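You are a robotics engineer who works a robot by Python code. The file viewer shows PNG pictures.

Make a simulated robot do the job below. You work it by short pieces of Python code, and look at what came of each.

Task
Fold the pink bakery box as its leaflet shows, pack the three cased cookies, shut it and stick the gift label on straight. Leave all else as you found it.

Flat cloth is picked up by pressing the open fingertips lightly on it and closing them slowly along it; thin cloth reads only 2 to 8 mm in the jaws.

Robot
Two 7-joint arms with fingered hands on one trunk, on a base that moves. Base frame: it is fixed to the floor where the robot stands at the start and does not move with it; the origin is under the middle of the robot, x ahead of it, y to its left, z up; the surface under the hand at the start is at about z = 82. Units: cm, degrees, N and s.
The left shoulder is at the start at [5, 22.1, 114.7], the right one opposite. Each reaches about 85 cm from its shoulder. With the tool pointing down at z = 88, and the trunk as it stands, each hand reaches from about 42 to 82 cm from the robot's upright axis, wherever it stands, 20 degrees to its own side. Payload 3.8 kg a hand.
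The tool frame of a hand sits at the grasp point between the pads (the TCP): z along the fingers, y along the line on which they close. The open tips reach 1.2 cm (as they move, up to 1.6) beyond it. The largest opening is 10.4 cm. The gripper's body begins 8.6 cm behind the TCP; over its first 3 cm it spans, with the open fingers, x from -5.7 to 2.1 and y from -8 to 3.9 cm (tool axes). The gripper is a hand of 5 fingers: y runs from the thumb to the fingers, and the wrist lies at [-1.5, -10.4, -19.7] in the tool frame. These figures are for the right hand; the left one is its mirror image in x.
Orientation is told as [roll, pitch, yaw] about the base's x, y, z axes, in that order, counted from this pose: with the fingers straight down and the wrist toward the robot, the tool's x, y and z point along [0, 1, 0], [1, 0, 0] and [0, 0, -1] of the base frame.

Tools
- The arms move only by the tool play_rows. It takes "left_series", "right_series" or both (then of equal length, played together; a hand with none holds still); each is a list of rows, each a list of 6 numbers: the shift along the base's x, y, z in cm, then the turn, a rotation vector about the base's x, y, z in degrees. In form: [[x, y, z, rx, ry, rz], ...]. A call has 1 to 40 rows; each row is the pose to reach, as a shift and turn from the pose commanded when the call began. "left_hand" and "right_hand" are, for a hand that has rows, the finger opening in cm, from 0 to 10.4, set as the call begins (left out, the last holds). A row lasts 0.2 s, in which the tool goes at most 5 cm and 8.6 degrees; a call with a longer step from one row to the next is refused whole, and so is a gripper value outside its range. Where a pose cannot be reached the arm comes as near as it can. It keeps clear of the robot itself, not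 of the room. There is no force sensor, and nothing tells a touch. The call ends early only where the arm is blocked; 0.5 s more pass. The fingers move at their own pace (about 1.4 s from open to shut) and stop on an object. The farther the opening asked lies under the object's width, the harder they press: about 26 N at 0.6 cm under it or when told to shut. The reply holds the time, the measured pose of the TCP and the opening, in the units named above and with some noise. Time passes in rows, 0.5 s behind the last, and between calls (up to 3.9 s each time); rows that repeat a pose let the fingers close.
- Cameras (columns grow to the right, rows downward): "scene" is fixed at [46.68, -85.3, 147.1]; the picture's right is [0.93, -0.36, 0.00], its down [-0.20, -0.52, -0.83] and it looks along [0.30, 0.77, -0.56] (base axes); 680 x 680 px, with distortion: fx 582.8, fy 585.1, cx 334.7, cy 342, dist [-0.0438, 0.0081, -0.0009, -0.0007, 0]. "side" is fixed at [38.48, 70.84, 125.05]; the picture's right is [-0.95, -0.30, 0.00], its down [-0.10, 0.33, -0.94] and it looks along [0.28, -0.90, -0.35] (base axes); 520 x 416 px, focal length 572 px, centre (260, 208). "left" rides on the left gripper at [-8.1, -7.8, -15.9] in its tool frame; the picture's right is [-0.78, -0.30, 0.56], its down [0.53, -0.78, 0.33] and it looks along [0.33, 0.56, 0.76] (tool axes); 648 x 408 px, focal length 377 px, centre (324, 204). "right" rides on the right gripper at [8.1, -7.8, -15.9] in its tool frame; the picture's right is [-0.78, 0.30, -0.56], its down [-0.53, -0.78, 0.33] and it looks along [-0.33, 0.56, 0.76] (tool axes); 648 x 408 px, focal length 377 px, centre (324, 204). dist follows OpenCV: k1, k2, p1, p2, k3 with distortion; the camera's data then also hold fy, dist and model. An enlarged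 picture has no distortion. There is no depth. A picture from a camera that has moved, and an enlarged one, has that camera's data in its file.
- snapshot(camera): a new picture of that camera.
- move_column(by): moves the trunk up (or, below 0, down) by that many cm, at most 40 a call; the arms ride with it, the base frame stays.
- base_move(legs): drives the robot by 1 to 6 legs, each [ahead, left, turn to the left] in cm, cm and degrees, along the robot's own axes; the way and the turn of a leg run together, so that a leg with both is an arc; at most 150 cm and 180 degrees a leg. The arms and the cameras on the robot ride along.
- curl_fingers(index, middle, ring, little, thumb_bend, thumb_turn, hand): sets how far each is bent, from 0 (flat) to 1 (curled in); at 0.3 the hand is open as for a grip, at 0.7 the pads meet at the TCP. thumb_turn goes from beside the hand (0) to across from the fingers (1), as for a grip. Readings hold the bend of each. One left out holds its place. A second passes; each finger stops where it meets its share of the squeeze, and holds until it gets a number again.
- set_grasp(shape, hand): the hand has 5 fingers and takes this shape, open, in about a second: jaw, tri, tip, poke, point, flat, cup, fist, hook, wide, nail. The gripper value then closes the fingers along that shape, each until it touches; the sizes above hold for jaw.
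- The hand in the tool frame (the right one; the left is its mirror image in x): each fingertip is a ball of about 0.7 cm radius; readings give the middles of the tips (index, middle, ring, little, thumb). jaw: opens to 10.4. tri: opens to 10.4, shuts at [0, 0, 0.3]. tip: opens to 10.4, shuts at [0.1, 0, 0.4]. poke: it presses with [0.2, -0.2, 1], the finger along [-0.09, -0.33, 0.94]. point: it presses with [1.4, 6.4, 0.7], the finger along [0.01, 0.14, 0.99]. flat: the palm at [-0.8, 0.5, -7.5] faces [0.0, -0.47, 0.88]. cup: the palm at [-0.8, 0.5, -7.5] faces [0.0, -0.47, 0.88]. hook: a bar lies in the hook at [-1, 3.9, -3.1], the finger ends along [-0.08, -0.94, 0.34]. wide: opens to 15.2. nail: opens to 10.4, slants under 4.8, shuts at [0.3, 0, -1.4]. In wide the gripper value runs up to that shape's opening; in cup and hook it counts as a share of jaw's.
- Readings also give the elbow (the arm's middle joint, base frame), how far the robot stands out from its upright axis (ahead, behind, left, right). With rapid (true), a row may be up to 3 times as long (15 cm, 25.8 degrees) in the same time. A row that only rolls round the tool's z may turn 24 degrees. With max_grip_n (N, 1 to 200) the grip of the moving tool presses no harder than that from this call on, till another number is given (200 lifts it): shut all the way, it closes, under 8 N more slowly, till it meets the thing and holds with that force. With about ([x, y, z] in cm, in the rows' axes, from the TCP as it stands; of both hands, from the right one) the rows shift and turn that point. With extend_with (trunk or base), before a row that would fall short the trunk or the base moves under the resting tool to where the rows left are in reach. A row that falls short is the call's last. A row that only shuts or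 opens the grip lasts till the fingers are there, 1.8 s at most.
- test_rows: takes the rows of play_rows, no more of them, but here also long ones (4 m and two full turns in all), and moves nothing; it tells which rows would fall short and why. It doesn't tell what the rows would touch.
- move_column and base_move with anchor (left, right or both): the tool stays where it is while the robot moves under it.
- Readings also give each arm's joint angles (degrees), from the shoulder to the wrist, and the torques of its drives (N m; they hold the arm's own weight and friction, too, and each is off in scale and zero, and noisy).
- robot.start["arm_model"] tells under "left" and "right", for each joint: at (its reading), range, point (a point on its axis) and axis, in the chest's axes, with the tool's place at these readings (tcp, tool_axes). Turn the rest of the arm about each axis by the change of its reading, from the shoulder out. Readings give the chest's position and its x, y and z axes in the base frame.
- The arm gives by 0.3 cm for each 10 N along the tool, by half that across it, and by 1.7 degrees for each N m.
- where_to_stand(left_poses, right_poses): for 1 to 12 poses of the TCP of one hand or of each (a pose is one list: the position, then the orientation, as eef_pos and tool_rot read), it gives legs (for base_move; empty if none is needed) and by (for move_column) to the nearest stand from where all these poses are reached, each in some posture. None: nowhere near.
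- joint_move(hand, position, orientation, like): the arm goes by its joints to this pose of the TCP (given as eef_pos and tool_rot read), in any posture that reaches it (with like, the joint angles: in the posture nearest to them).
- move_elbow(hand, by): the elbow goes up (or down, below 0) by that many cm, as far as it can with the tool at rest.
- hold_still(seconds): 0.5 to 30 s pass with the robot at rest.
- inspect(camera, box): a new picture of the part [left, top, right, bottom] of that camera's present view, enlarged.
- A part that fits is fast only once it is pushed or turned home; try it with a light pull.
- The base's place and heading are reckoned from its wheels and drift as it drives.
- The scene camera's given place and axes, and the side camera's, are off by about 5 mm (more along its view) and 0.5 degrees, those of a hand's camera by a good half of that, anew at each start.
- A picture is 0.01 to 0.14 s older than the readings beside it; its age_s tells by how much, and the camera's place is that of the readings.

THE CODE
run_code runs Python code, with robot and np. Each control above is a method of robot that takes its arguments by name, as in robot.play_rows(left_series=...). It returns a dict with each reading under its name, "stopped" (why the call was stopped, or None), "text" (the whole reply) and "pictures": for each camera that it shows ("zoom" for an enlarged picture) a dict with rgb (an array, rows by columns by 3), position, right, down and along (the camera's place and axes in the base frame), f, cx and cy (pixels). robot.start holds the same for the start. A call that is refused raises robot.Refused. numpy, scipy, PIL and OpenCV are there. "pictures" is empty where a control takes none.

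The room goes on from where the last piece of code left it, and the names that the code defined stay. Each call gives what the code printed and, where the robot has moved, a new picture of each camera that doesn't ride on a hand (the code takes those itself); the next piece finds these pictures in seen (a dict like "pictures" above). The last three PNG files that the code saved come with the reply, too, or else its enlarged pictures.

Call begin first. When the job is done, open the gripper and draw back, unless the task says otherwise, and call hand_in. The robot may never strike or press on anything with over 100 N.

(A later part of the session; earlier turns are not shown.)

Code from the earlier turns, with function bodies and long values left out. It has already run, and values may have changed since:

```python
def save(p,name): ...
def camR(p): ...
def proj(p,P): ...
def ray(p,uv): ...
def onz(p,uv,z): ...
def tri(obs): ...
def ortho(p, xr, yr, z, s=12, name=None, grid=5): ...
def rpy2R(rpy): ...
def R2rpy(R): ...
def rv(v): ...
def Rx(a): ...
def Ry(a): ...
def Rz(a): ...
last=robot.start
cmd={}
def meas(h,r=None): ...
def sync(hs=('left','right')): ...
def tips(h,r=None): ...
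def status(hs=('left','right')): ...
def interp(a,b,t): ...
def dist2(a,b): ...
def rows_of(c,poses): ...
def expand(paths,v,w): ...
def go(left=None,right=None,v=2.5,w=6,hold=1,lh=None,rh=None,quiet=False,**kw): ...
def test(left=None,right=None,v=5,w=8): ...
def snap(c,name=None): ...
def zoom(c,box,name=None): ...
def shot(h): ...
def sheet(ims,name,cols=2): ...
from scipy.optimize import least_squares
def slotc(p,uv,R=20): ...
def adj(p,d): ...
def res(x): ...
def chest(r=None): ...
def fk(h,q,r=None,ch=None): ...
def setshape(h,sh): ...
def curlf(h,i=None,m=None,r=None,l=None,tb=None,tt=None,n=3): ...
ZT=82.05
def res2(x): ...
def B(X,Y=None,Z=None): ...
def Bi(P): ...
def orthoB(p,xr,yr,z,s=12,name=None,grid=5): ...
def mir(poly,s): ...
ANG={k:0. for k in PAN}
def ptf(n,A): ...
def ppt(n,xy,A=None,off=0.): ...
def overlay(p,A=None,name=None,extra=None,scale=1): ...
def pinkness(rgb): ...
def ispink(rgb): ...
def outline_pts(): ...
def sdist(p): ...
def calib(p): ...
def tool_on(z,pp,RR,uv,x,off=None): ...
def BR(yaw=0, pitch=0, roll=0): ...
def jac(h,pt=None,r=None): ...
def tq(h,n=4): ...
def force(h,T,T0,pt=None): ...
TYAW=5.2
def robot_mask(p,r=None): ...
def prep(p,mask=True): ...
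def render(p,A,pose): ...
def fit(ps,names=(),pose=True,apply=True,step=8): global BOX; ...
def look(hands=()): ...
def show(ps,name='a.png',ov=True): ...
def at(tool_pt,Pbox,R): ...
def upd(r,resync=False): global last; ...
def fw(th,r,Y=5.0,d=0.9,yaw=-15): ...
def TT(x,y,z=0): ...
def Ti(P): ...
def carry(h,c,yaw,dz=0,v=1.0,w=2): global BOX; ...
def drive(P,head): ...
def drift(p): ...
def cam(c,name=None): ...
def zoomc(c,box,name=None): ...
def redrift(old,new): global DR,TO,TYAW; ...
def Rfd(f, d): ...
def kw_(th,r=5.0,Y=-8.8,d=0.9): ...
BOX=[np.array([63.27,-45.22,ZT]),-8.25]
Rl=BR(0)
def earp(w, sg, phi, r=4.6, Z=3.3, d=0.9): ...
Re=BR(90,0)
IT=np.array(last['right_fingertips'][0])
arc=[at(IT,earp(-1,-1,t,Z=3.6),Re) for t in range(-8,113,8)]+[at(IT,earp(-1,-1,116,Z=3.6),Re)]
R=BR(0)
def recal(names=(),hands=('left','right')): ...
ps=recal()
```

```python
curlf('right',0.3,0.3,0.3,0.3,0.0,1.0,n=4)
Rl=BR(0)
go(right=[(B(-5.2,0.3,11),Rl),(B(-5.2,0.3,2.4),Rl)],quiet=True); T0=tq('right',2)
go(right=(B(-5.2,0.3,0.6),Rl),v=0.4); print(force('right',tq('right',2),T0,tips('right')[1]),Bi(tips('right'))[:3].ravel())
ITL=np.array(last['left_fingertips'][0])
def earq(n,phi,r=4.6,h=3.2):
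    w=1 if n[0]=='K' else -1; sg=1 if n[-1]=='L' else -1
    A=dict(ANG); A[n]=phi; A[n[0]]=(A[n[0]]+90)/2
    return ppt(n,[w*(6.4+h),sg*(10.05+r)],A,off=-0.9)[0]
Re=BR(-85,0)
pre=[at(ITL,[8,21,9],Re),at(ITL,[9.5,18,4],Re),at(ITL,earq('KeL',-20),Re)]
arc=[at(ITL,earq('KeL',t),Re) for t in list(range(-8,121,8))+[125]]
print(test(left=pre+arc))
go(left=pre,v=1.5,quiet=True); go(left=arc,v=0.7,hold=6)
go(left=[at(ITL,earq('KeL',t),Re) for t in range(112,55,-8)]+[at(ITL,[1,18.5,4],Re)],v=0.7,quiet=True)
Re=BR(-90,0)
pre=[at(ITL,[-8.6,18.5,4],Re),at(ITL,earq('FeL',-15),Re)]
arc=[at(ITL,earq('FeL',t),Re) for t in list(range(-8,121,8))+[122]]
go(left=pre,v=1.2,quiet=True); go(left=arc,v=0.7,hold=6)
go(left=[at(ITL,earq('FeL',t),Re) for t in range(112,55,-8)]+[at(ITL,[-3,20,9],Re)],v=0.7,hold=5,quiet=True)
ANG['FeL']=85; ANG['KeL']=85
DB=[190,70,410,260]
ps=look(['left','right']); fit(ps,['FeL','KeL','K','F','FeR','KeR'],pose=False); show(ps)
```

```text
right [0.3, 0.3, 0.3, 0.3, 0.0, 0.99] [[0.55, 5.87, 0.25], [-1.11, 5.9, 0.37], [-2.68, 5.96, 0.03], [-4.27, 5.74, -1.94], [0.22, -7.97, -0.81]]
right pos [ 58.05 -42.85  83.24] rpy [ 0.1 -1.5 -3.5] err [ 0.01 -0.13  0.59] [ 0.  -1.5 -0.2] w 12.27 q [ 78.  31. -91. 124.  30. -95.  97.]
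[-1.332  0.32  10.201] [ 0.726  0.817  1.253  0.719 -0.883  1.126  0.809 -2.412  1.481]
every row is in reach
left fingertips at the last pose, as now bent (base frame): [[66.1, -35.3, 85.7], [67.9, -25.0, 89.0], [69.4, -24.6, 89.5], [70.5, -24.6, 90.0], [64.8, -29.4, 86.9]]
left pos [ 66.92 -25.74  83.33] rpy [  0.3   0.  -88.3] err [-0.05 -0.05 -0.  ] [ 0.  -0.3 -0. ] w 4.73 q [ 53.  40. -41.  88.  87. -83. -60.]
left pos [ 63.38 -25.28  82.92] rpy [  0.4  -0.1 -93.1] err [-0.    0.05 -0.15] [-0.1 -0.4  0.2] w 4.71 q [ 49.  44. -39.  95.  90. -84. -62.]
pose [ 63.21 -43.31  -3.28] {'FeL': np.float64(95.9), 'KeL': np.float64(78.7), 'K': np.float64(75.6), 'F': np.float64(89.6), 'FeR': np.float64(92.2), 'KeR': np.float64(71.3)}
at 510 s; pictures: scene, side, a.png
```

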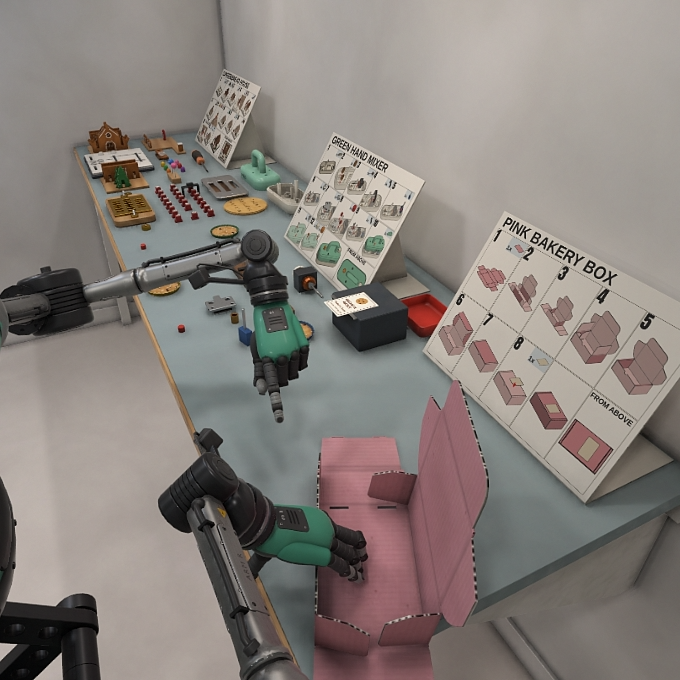

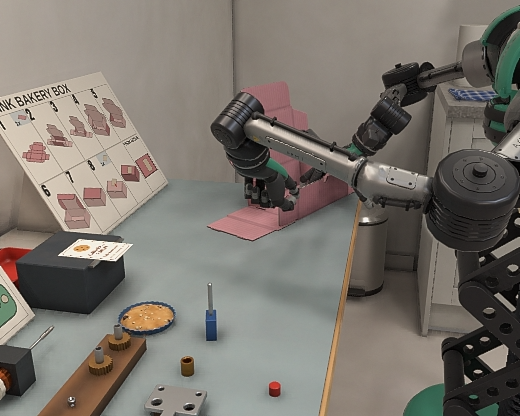

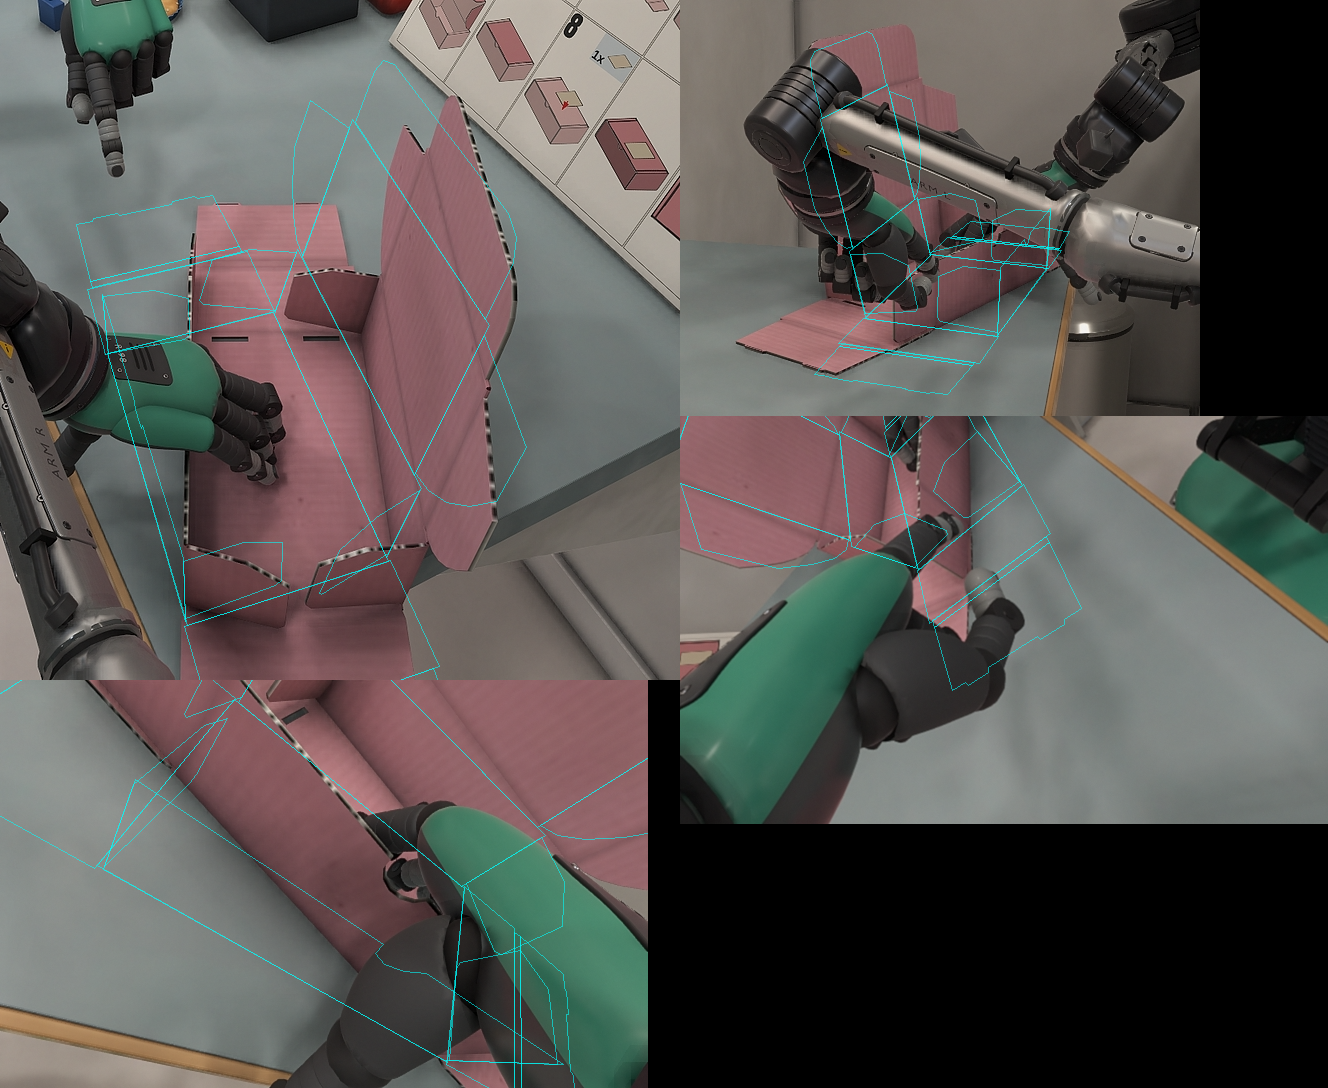

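```python
ANG.update(FeL=0,KeL=95,K=81,F=88,FeR=80,KeR=84)
piv=B(-6.4,-10.3,0); BOX=[piv+Rz(-20)@np.array([6.4,10.3,0]),-20.]
fit(ps,['K','F']); fit(ps,['FeL','KeL','FeR','KeR','OL'],pose=False)
print(Ti(BOX[0]),Bi(tips('right'))[:3],Bi(tips('left'))[0], force('right',tq('right',2),T0,tips('right')[1]))
show(ps)
u,v=proj(ps[2],B(-6.4,14,1))[0]; print(u,v)
zoom('left',[u-60,v-40,u+60,v+40],'b.png')
u,v=proj(cam('side'),B(-6.4,14,1))[0]; zoom('side',[u-44,v-35,u+44,v+35],'c.png')
```

```text
pose [ 65.88 -44.91 -20.5 ] {'K': np.float64(81.7), 'F': np.float64(95.1)}
pose [ 65.88 -44.91 -20.5 ] {'FeL': np.float64(5.6), 'KeL': np.float64(89.0), 'FeR': np.float64(102.2), 'KeR': np.float64(58.3), 'OL': np.float64(-0.1)}
[12.978  9.871  0.   ] [[-2.66   3.142  0.773]
 [-1.491  0.237  0.932]
 [-1.547 -1.495  0.878]] [-11.967  18.776   8.872] [-0.478 -2.001  4.377]
284.80472994676904 142.0389235447363
at 511 s; pictures: scene, side, a.png, b.png, c.png
```

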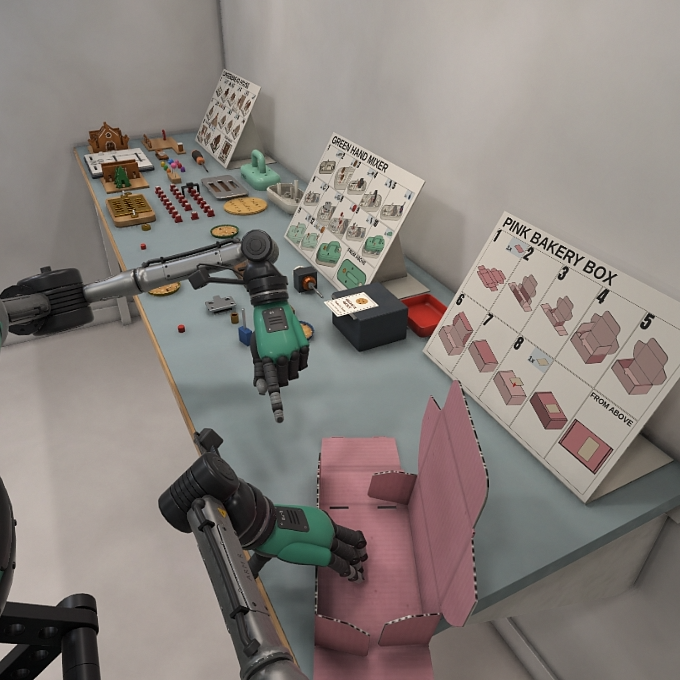

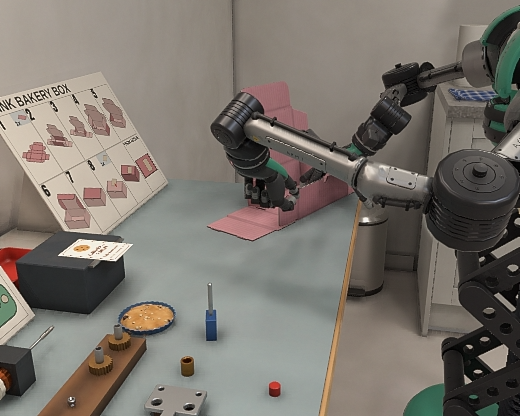

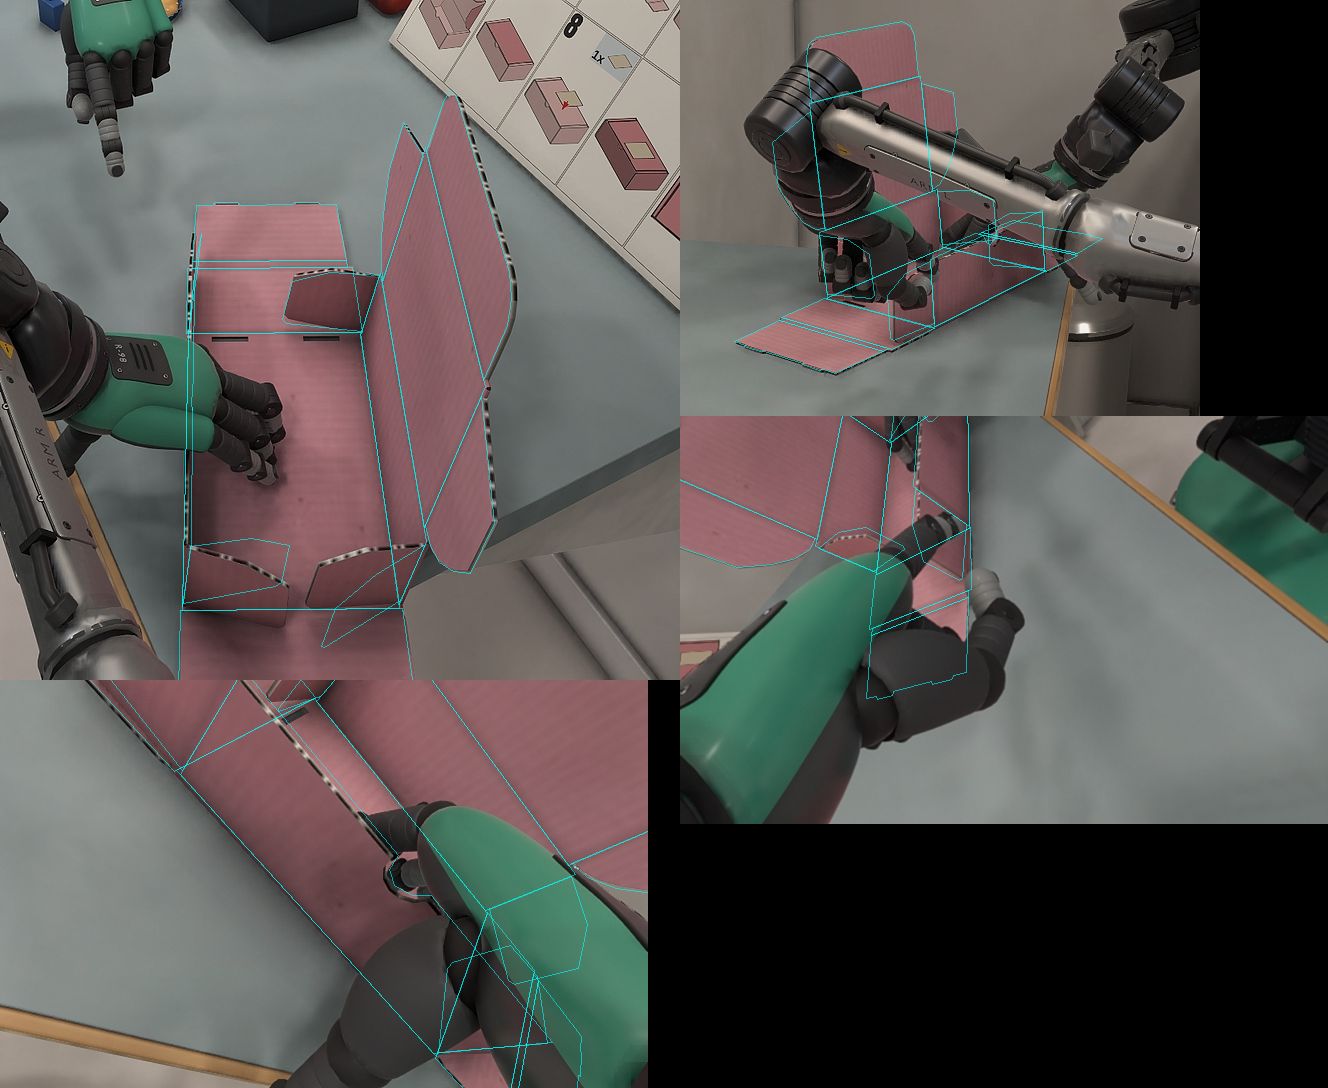

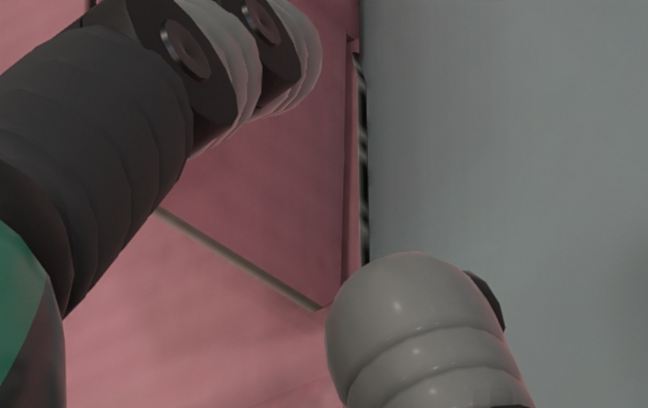

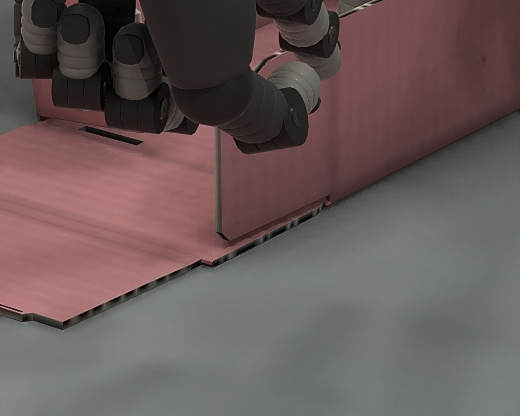

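```python
ANG.update(FeL=3,KeL=90,K=81.5,F=92,FeR=72,KeR=84,OL=0)
print(last['right_fingertips'])
go(right=(cmd['right'][0]+[0,0,2.2],None),v=0.6,quiet=True,max_grip_n=200)
curlf('right',0.3,0.3,0.3,0.3,0.0,1.0,n=4)
Rl=BR(0)
go(right=[(B(-5.2,1.0,3.2),Rl),(B(-5.2,1.0,2.4),Rl)],v=1,w=3,quiet=True); T0=tq('right',2)
go(right=(B(-5.2,1.0,0.2),Rl),v=0.4); print(force('right',tq('right',2),T0,tips('right')[1]),Bi(tips('right'))[:3].ravel())
Re=BR(-88,8)
pre=[at(ITL,[-9,17,5],Re),at(ITL,earq('FeL',-15,r=4.9,h=1.8),Re)]
arc=[at(ITL,earq('FeL',t,r=4.9,h=np.interp(t,[40,80],[1.8,3.0])),Re) for t in list(range(-8,121,8))+[122]]
print(test(left=pre+arc))
go(left=pre,v=1.2,quiet=True); go(left=arc[:7],v=0.6,hold=2)
ANG['FeL']=40
ps=look(['left','right']); fit(ps,[],apply=False); show(ps); print(force('right',tq('right',2),T0,tips('right')[1]))
```

```text
[[2.14, 6.3, 0.06], [-1.04, 6.44, -0.03], [-2.62, 6.01, -0.04], [-4.27, 5.74, -1.94], [0.22, -7.97, -0.81]]
right [0.3, 0.3, 0.3, 0.3, 0.0, 0.99] [[0.65, 5.83, 0.34], [-1.15, 6.02, 0.4], [-2.84, 5.83, -0.05], [-4.27, 5.74, -1.94], [0.22, -7.97, -0.81]]
right pos [ 61.44 -42.15  83.26] rpy [  0.1  -2.4 -20.7] err [0.08 0.01 1.01] [-0.8 -2.3 -0.2] w 12.25 q [  77.   23.  -89.  112.   31. -104.  107.]
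[-1.049 -0.338 13.991] [ 0.322  1.608  1.123  0.789 -0.054  1.046  0.637 -1.804  1.518]
every row is in reach
left fingertips at the last pose, as now bent (base frame): [[67.2, -36.6, 85.1], [72.3, -28.1, 89.8], [73.8, -28.4, 90.4], [74.9, -28.8, 90.8], [68.0, -30.8, 87.1]]
left pos [ 71.62 -21.22  82.98] rpy [   0.4    7.9 -108.7] err [ 0.09 -0.09  0.05] [-0.2 -0.3 -0.3] w 4.34 q [ 66.  30. -46.  63.  83. -97. -87.]
pose [ 65.86 -44.93 -20.75] {}
[-1.314 -0.565 14.478]
at 529 s; pictures: scene, side, a.png
```

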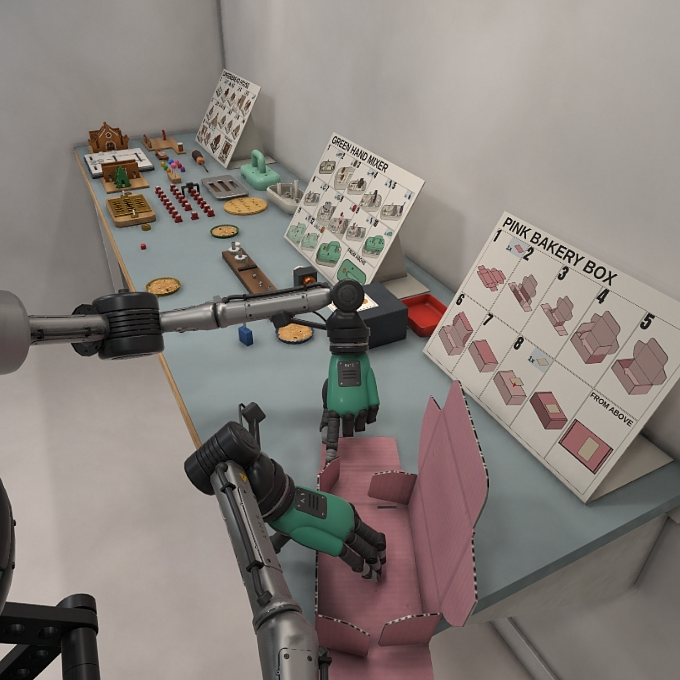

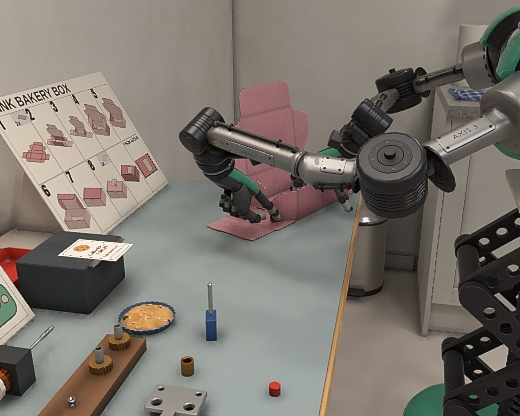

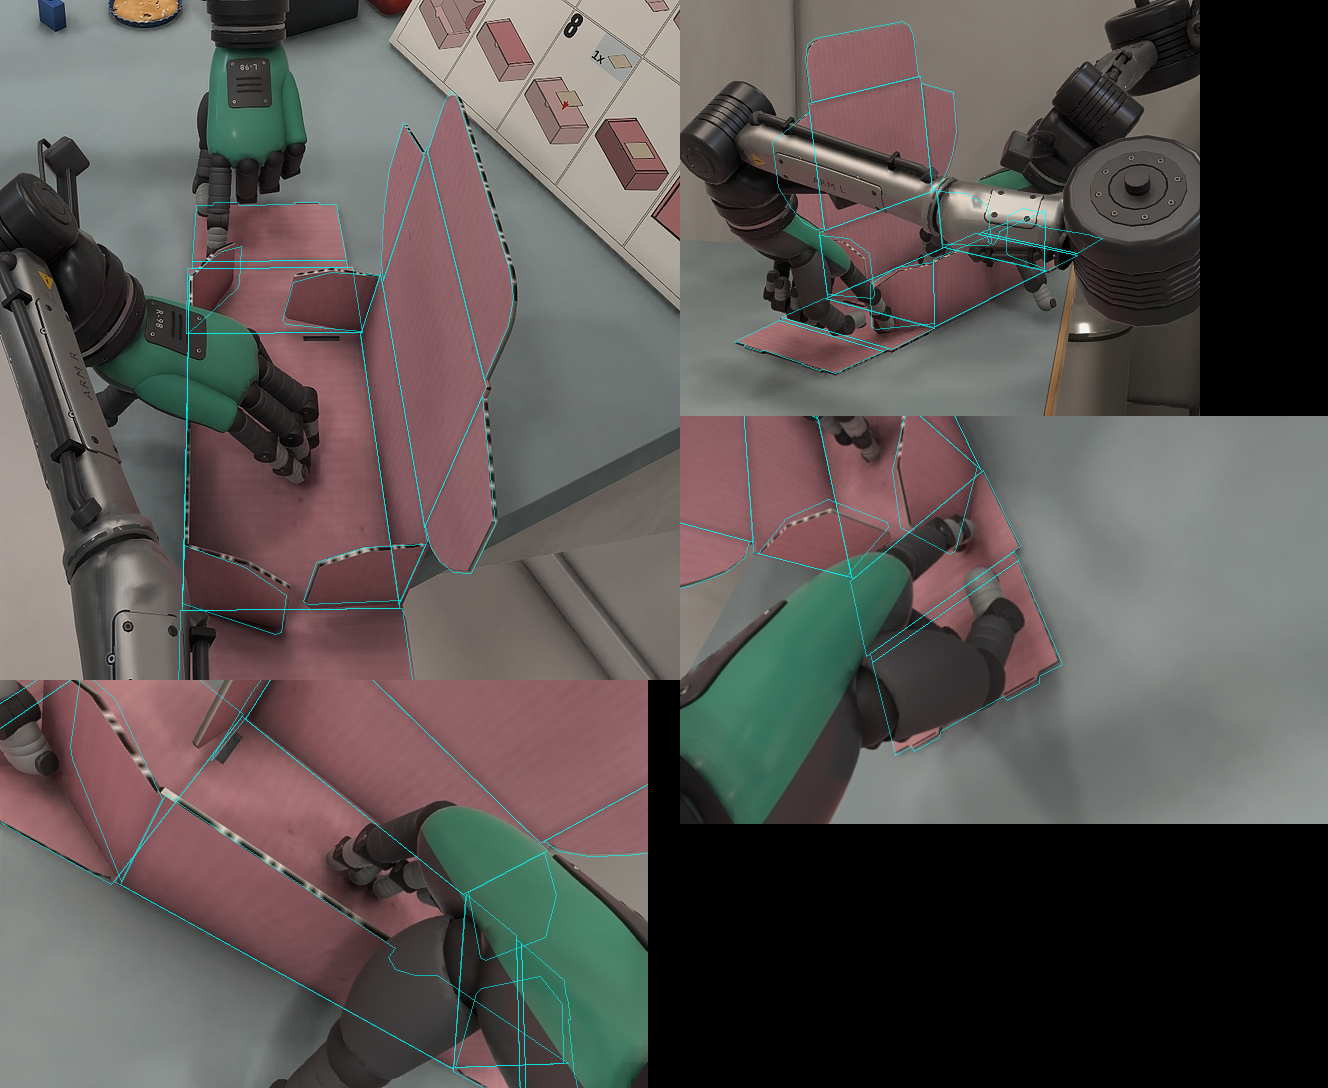

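```python
go(left=arc[7:]+[at(ITL,earq('FeL',126,r=4.9,h=3),Re)],v=0.6,hold=8)
go(left=[at(ITL,earq('FeL',t,r=4.9,h=3),Re) for t in range(116,55,-8)]+[at(ITL,[-3,19,8],Re),at(ITL,[-6,18,16],BR(-70,10))],v=0.8,hold=5,quiet=True)
ANG['FeL']=85
ps=look(['left','right']); fit(ps,[],apply=False); show(ps)
```

```text
left pos [ 71.3  -27.97  84.07] rpy [   0.3    7.9 -108.1] err [ 0.12 -0.05 -0.02] [-0.2 -0.3  0.4] w 5.17 q [ 68.  26. -49.  67.  82. -95. -79.]
pose [ 66.13 -44.93 -18.9 ] {}
at 544 s; pictures: scene, side, a.png
```

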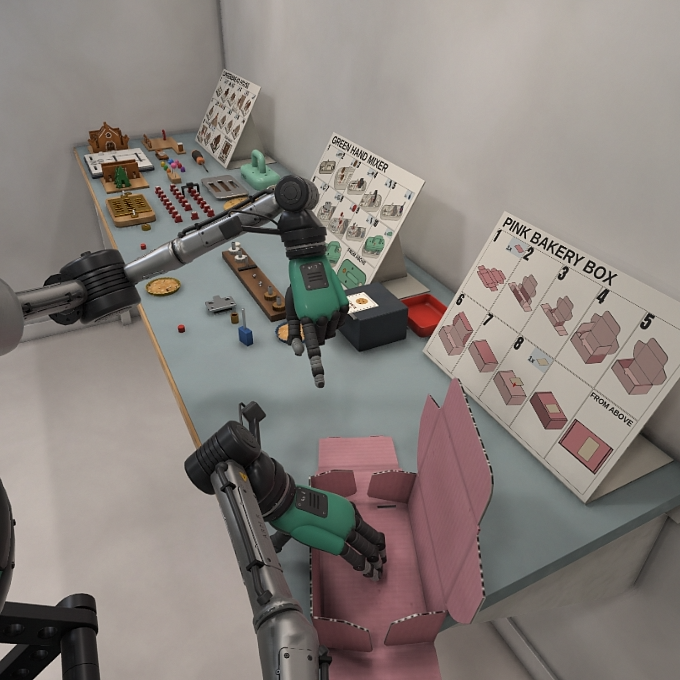

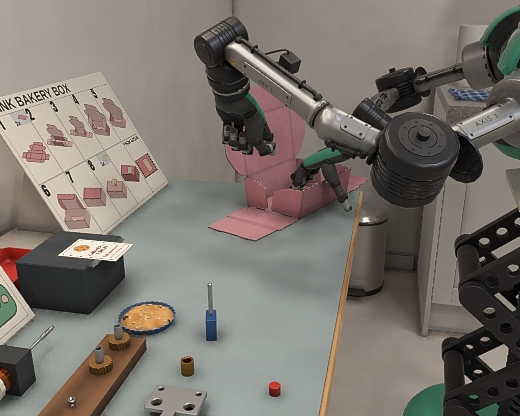

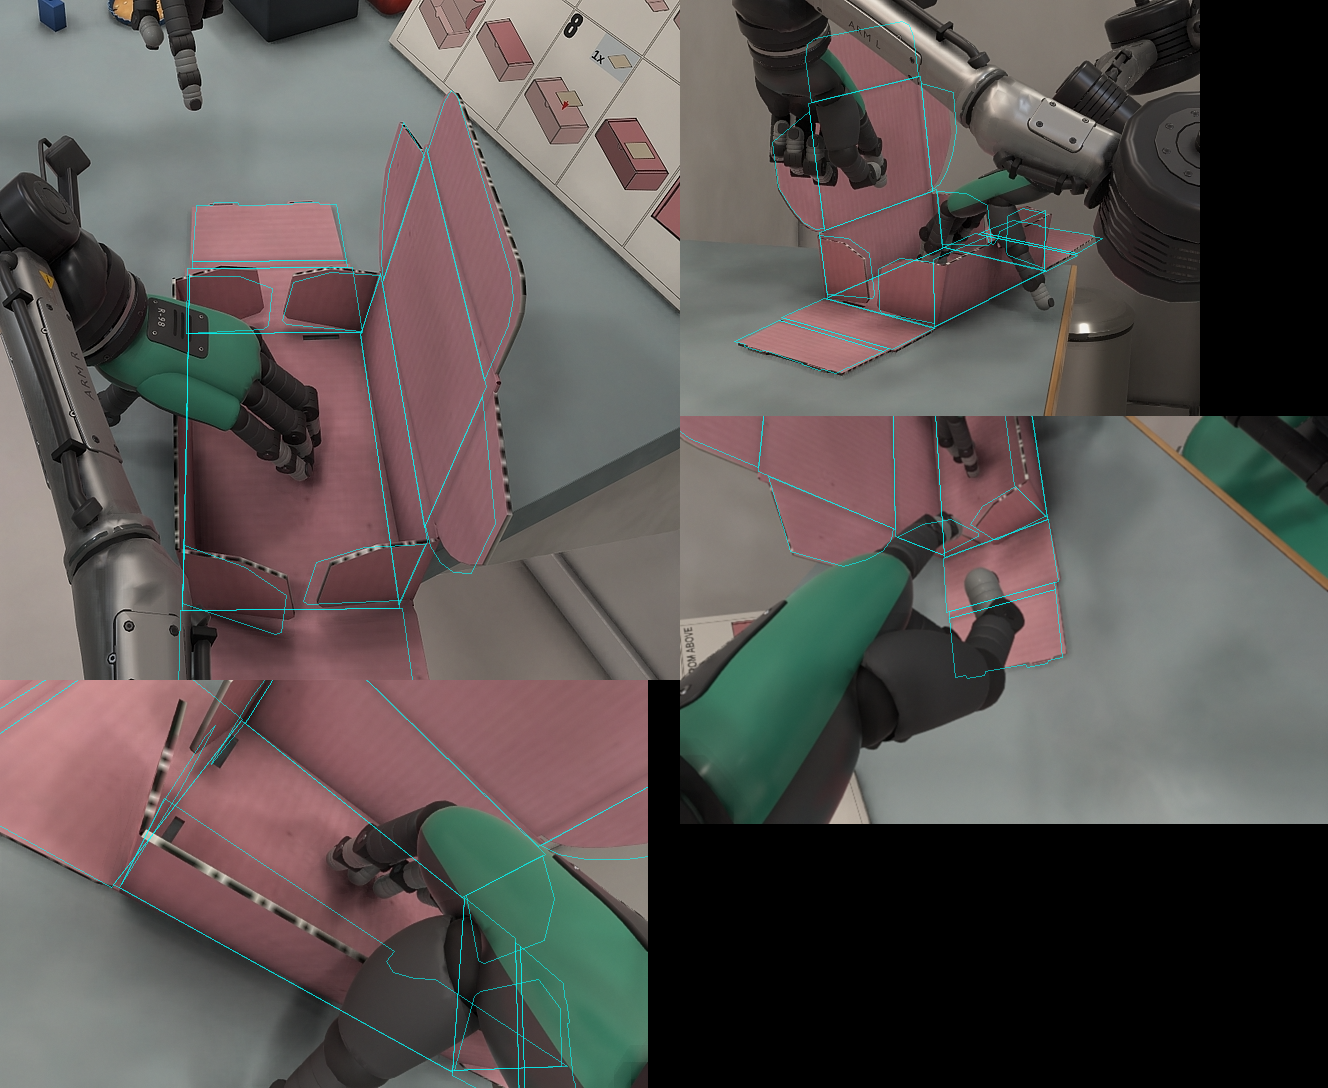

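```python
def pfit(obs,names,pose=False,apply=True):
    global BOX
    x0=np.r_[[BOX[0][0],BOX[0][1],BOX[1]] if pose else [],[ANG[n] for n in names]]; k=3 if pose else 0
    def un(x):
        A=dict(ANG); A.update({n:x[k+i] for i,n in enumerate(names)})
        return A,(x[:3] if pose else [BOX[0][0],BOX[0][1],BOX[1]])
    def f(x):
        A,po=un(x); out=[]
        for p,n,xy,uv in obs:
            q=proj(p,np.array([po[0],po[1],ZT])+ppt(n,xy,A,off=-0.1)@Rz(po[2]).T)
            if len(q)==1: out+=list(q[0]-uv)
            else:
                t=q[1]-q[0]; t/=np.linalg.norm(t)
                for w in np.atleast_2d(uv): out.append(t[0]*(w[1]-q[0][1])-t[1]*(w[0]-q[0][0]))
        return np.r_[out,(x-x0)*0.01]
    s=least_squares(f,x0); A,po=un(s.x); print(np.round(po,2),{n:round(float(A[n]),1) for n in names},s.fun[:-len(x0)].round(1))
    if apply: ANG.update(A); BOX=[np.array([po[0],po[1],ZT]),po[2]]
ANG['F']=84
fit(ps,['F','K'])
sc,sd,lc,rc=ps
pfit([(rc,'F',[(-12.95,10),(-12.95,2)],[(147,153),(365,283)]),(rc,'FeL',(-12.5,13.6),(168,85)),(rc,'FeL',(-11.1,16.05),(182,22)),
      (sc,'FeR',(-11.1,-16.05),(291,579)),(sc,'KeR',(11.2,-16.05),(329,558)),(sc,'KeL',(11.2,16.05),(295,274)),(sc,'FeL',(-11.1,16.05),(256,271))],['F','FeL','FeR','KeR','KeL'])
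show(ps)
```

```text
pose [ 66.21 -45.   -18.65] {'F': np.float64(67.1), 'K': np.float64(81.9)}
[ 66.21 -45.   -18.65] {'F': 81.0, 'FeL': 75.5, 'FeR': 77.1, 'KeR': 86.9, 'KeL': 82.8} [ -5.9  -2.8   7.8 -29.1   4.    0.9  -6.5  -1.   -1.    0.2  -2.2  -0.1  -0.2  -3.3]
at 544 s; pictures: a.png
```

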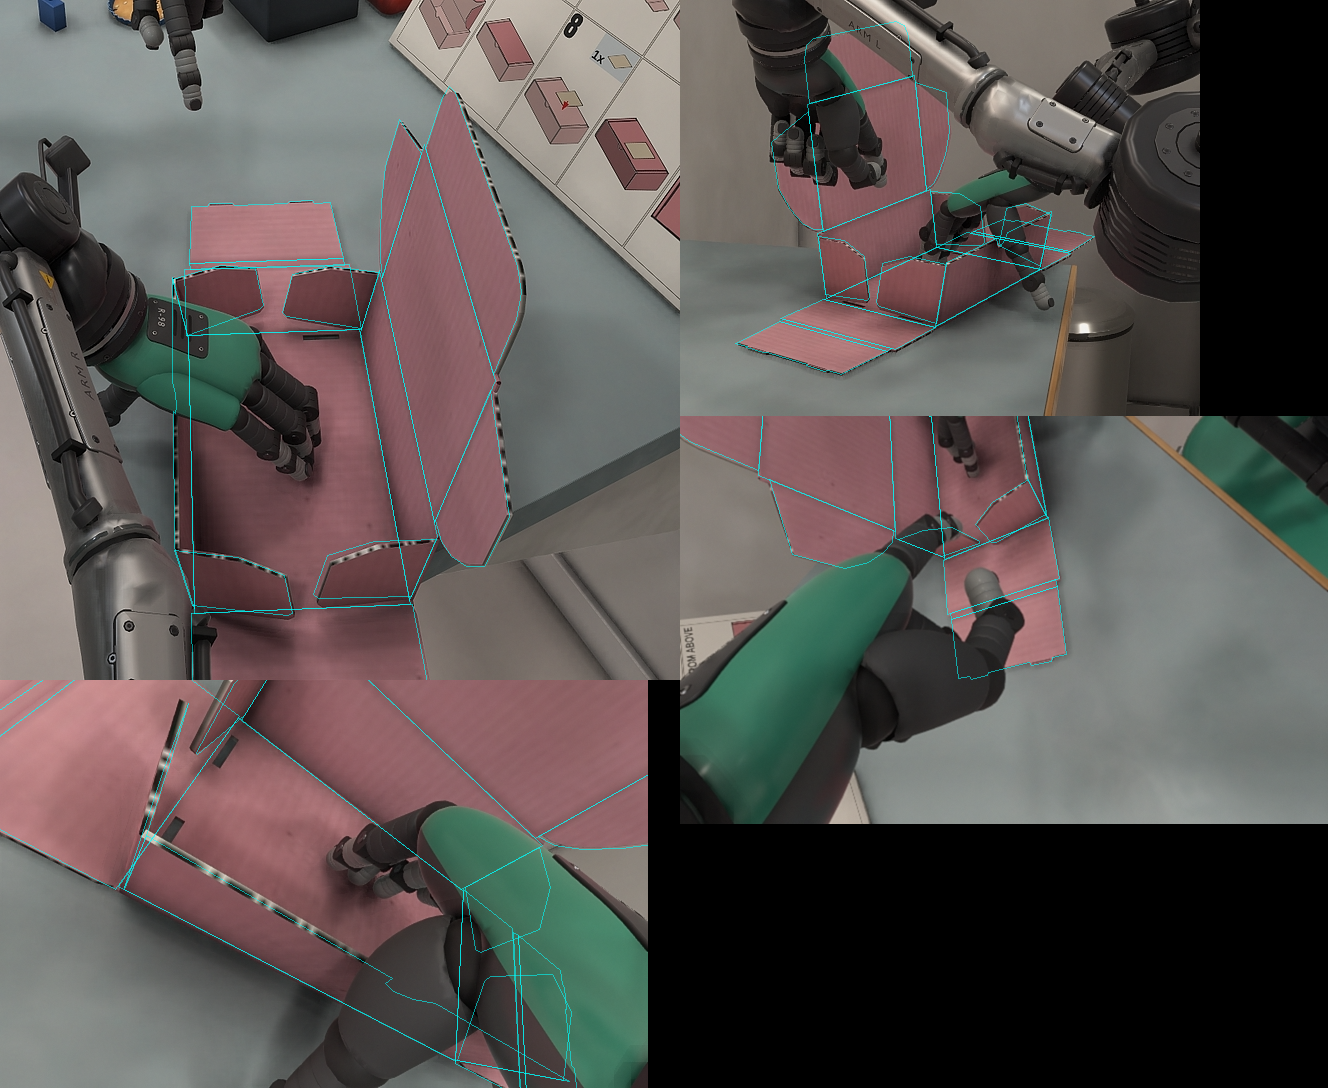

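```python
go(left=at(ITL,[-8,24,17],BR(-60,5)),quiet=True)
go(right=(B(-5.2,1.0,2.6),Rl),v=0.6,quiet=True); go(right=(B(-6,2,13),Rl),v=2,quiet=True)
setshape('right','tri'); go(right=(None,None),rh=4.5,hold=8,quiet=True); print(last['right_fingertips'])
curlf('left',0,0,0,0,0.0,0.0,n=6)
R=BR(0)
go(right=(B(-7.0,4.6,10),R),v=1.5,quiet=True)
go(right=(B(-7.0,4.6,5.75),R),v=1.0); print(Bi(tips('right')))
go(right=(None,None),rh=0,hold=8,quiet=True); print(Bi(tips('right')))
ps=look(['right']); show(ps)
```

```text
[[0.9, 3.0, 0.34], [-0.92, 2.97, 0.44], [-2.55, -0.74, -5.49], [-3.67, -0.85, -6.26], [0.04, -3.18, 0.23]]
left [0.0, 0.0, 0.0, 0.0, 0.04, 0.0] [[-1.19, 9.64, -2.35], [1.13, 10.64, -2.08], [3.29, 9.78, -2.36], [5.28, 7.62, -3.63], [-10.69, -4.5, -8.85]]
right pos [ 60.95 -38.41  87.7 ] rpy [ -0.1   0.1 -18.6] err [-0.1  -0.01 -0.1 ] [-0.1  0.1  0. ] w 4.46 q [ 97.  16. -98. 110.  52. -99. 114.]
[[ -4.095   5.461   5.303]
 [ -4.124   3.641   5.206]
 [ -7.822   2.019  11.146]
 [ -7.93    0.9    11.918]
 [-10.274   4.597   5.425]]
[[-6.795  5.761  5.398]
 [-6.784  3.671  5.242]
 [-7.522  2.002 12.184]
 [-7.671  0.843 12.676]
 [-8.004  4.65   5.41 ]]
at 567 s; pictures: scene, side, a.png
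```

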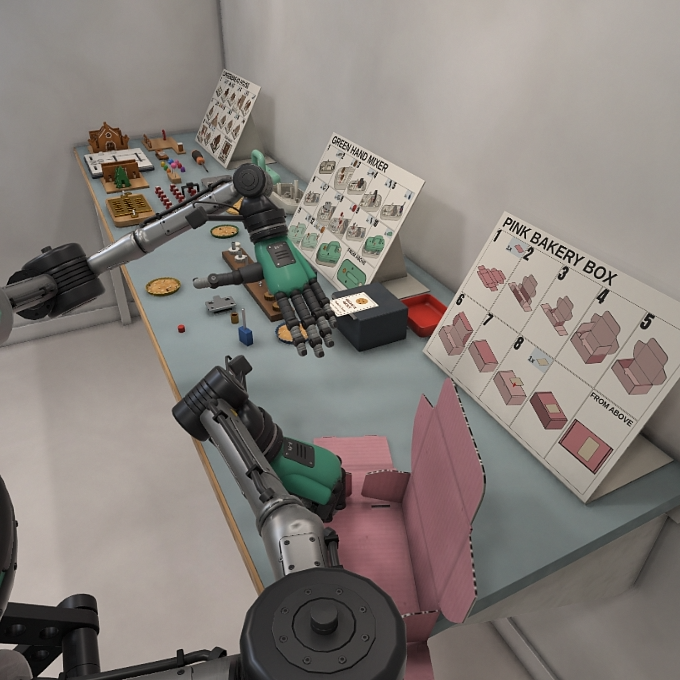

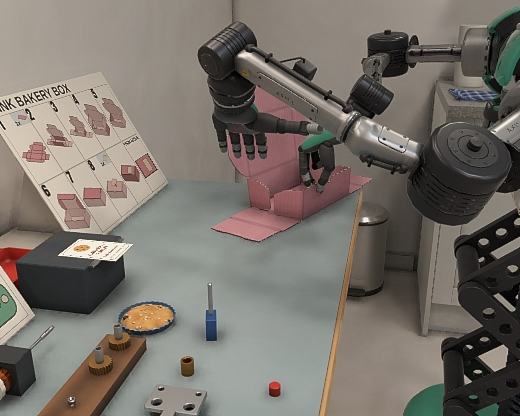

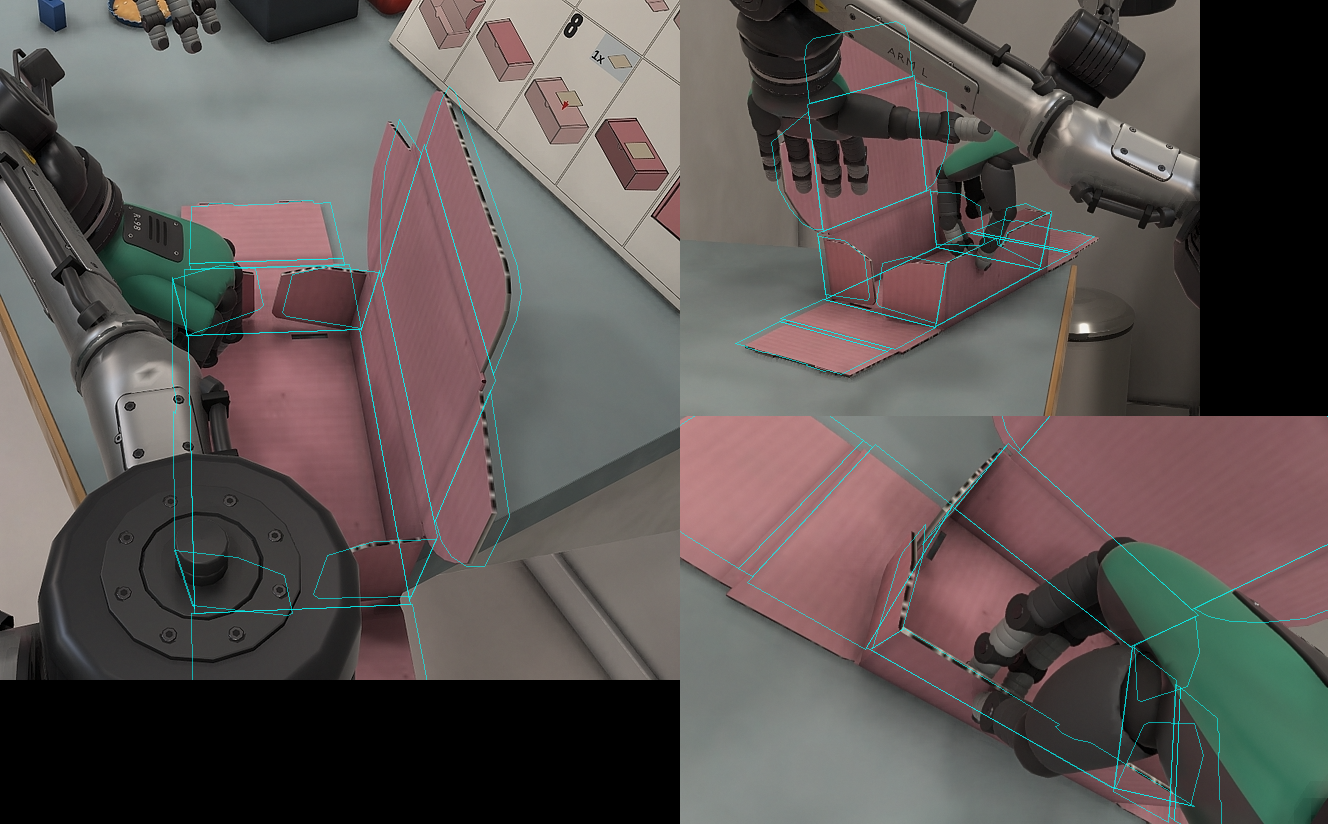

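```python
BOX[0]=B(-0.8,0,0); ANG['F']=89
print(last['right_elbow'],Bi(last['right_elbow']))
go(left=at(ITL,[-12,32,17],BR(-50,5)),quiet=True)
carry('right',TT(10.5,12.3),2.5,v=0.6,w=1.5)
upd(robot.move_elbow(hand='right',by=-8)); print(last['right_elbow']); status(['right'])
ps=look(['right','left']); fit(ps,['K']); show(ps); print(Ti(BOX[0]),Bi(tips('right')))
```

```text
[51.01, -69.0, 111.95] [ -5.932 -27.603  29.9  ]
right pos [ 56.88 -38.35  87.78] rpy [-0.2 -0.1  2.2] err [ 0.08  0.04 -0.02] [-0.2 -0.1 -0.3] w 0.0 q [  98.   23. -100.  123.   47.  -89.  103.]
[48.88, -73.21, 104.45]
right pos [ 56.85 -38.32  87.77] rpy [-0.3 -0.1  2.3] err [ 0.05  0.07 -0.03] [-0.3 -0.1 -0.2] w 0.0 q [  80.   24.  -86.  123.   36. -100.   92.]
pose [ 63.04 -42.88   1.17] {'K': np.float64(82.8)}
[10.331 12.143  0.   ] [[-5.744  5.545  5.446]
 [-5.742  3.904  5.305]
 [-6.532  2.255 12.322]
 [-6.579  1.047 12.888]
 [-6.987  4.661  5.499]]
at 572 s; pictures: scene, side, a.png
```

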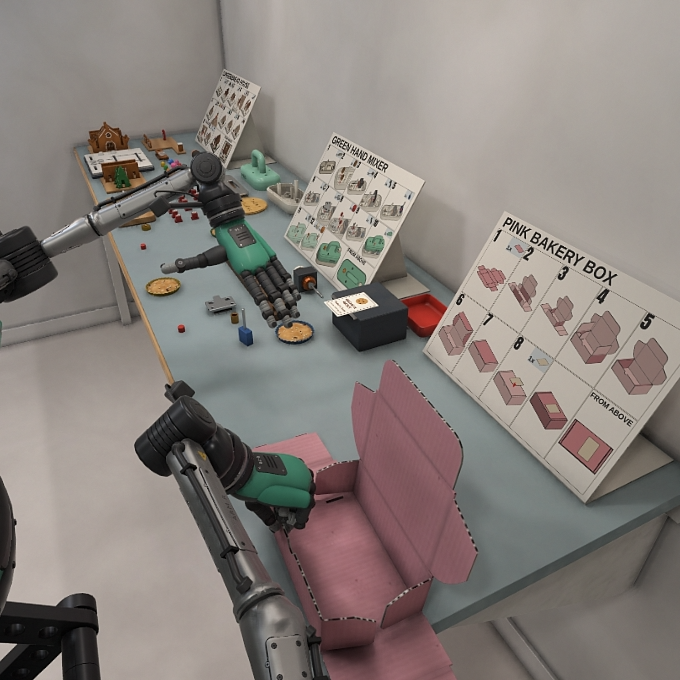

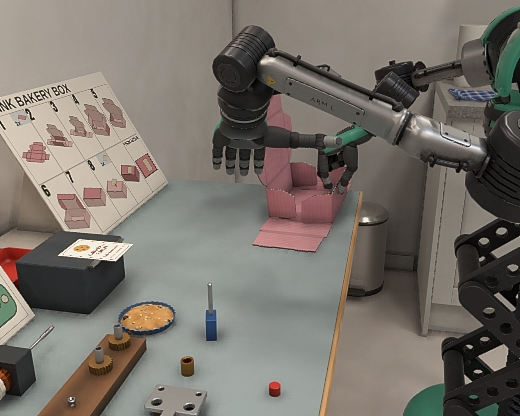

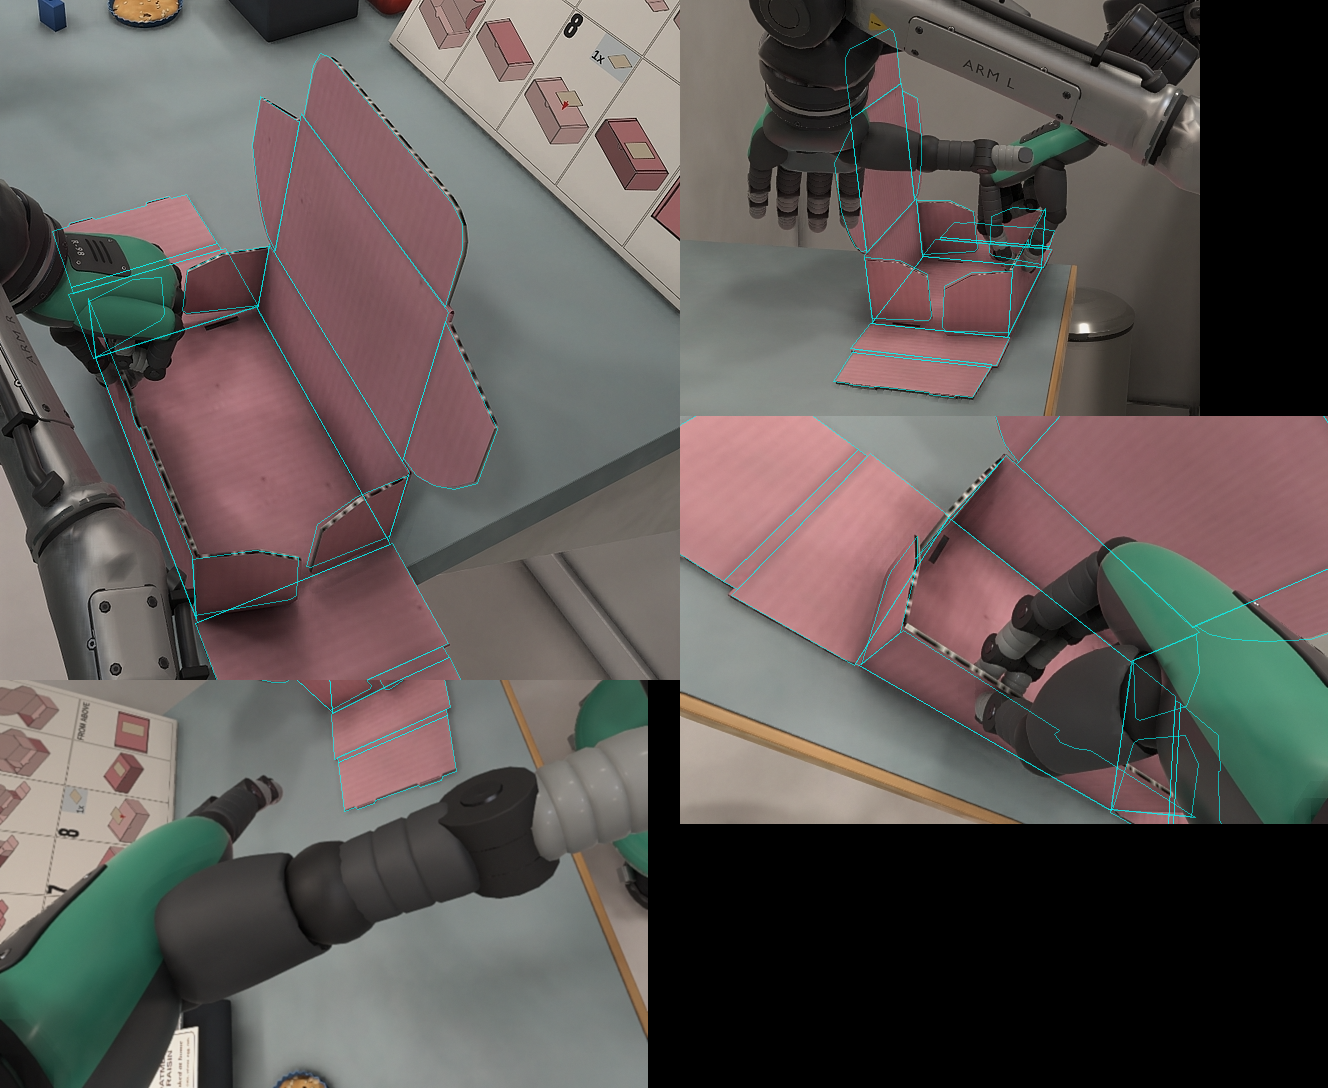

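```python
MT=np.array(last['left_fingertips'][1])
RL=BR(-90,-6)
pre=[at(MT,[-2,28,12],RL),at(MT,[-0.5,26.5,2.0],RL)]
print(test(left=pre+[at(MT,[-0.5,20.5,1.1],RL)]))
go(left=pre,v=2); print(Bi(tips('left')))
P0_,R0_=cmd['right']
def tilt(a):
    Rr=rv(Rz(BOX[1])@np.array([a,0,0])); c=B(0,-12.2,0)
    return (c+Rr@(P0_-c),Rr@R0_)
go(right=[tilt(a) for a in (2,4,6,8,9.5)],v=0.6,w=2,hold=3)
ps=look(['right','left']); show(ps,ov=False)
```

```text
every row is in reach
left fingertips at the last pose, as now bent (base frame): [[59.8, -21.4, 83.3], [62.1, -22.4, 83.0], [64.3, -21.5, 83.3], [66.2, -19.1, 84.3], [50.0, -6.9, 88.3]]
left pos [60.56 -6.07 80.86] rpy [  0.1  -6.  -88.9] err [-0.1  -0.01 -0.01] [ 0.  -0.1 -0.1] w 16.73 q [ 35.  62. -26.  81. 108. -87. -88.]
[[ -2.935  27.517   2.153]
 [ -0.616  26.491   1.993]
 [  1.544  27.374   2.185]
 [  3.535  29.652   3.226]
 [-12.428  42.269   7.123]]
right pos [ 56.82 -39.56  90.39] rpy [ 9.3 -0.1  2.5] err [-0.01  0.01 -0.11] [-0.2  0.1  0. ] w 0.0 q [ 78.  33. -80. 130.  38. -93.  92.]
at 577 s; pictures: scene, side, a.png
```

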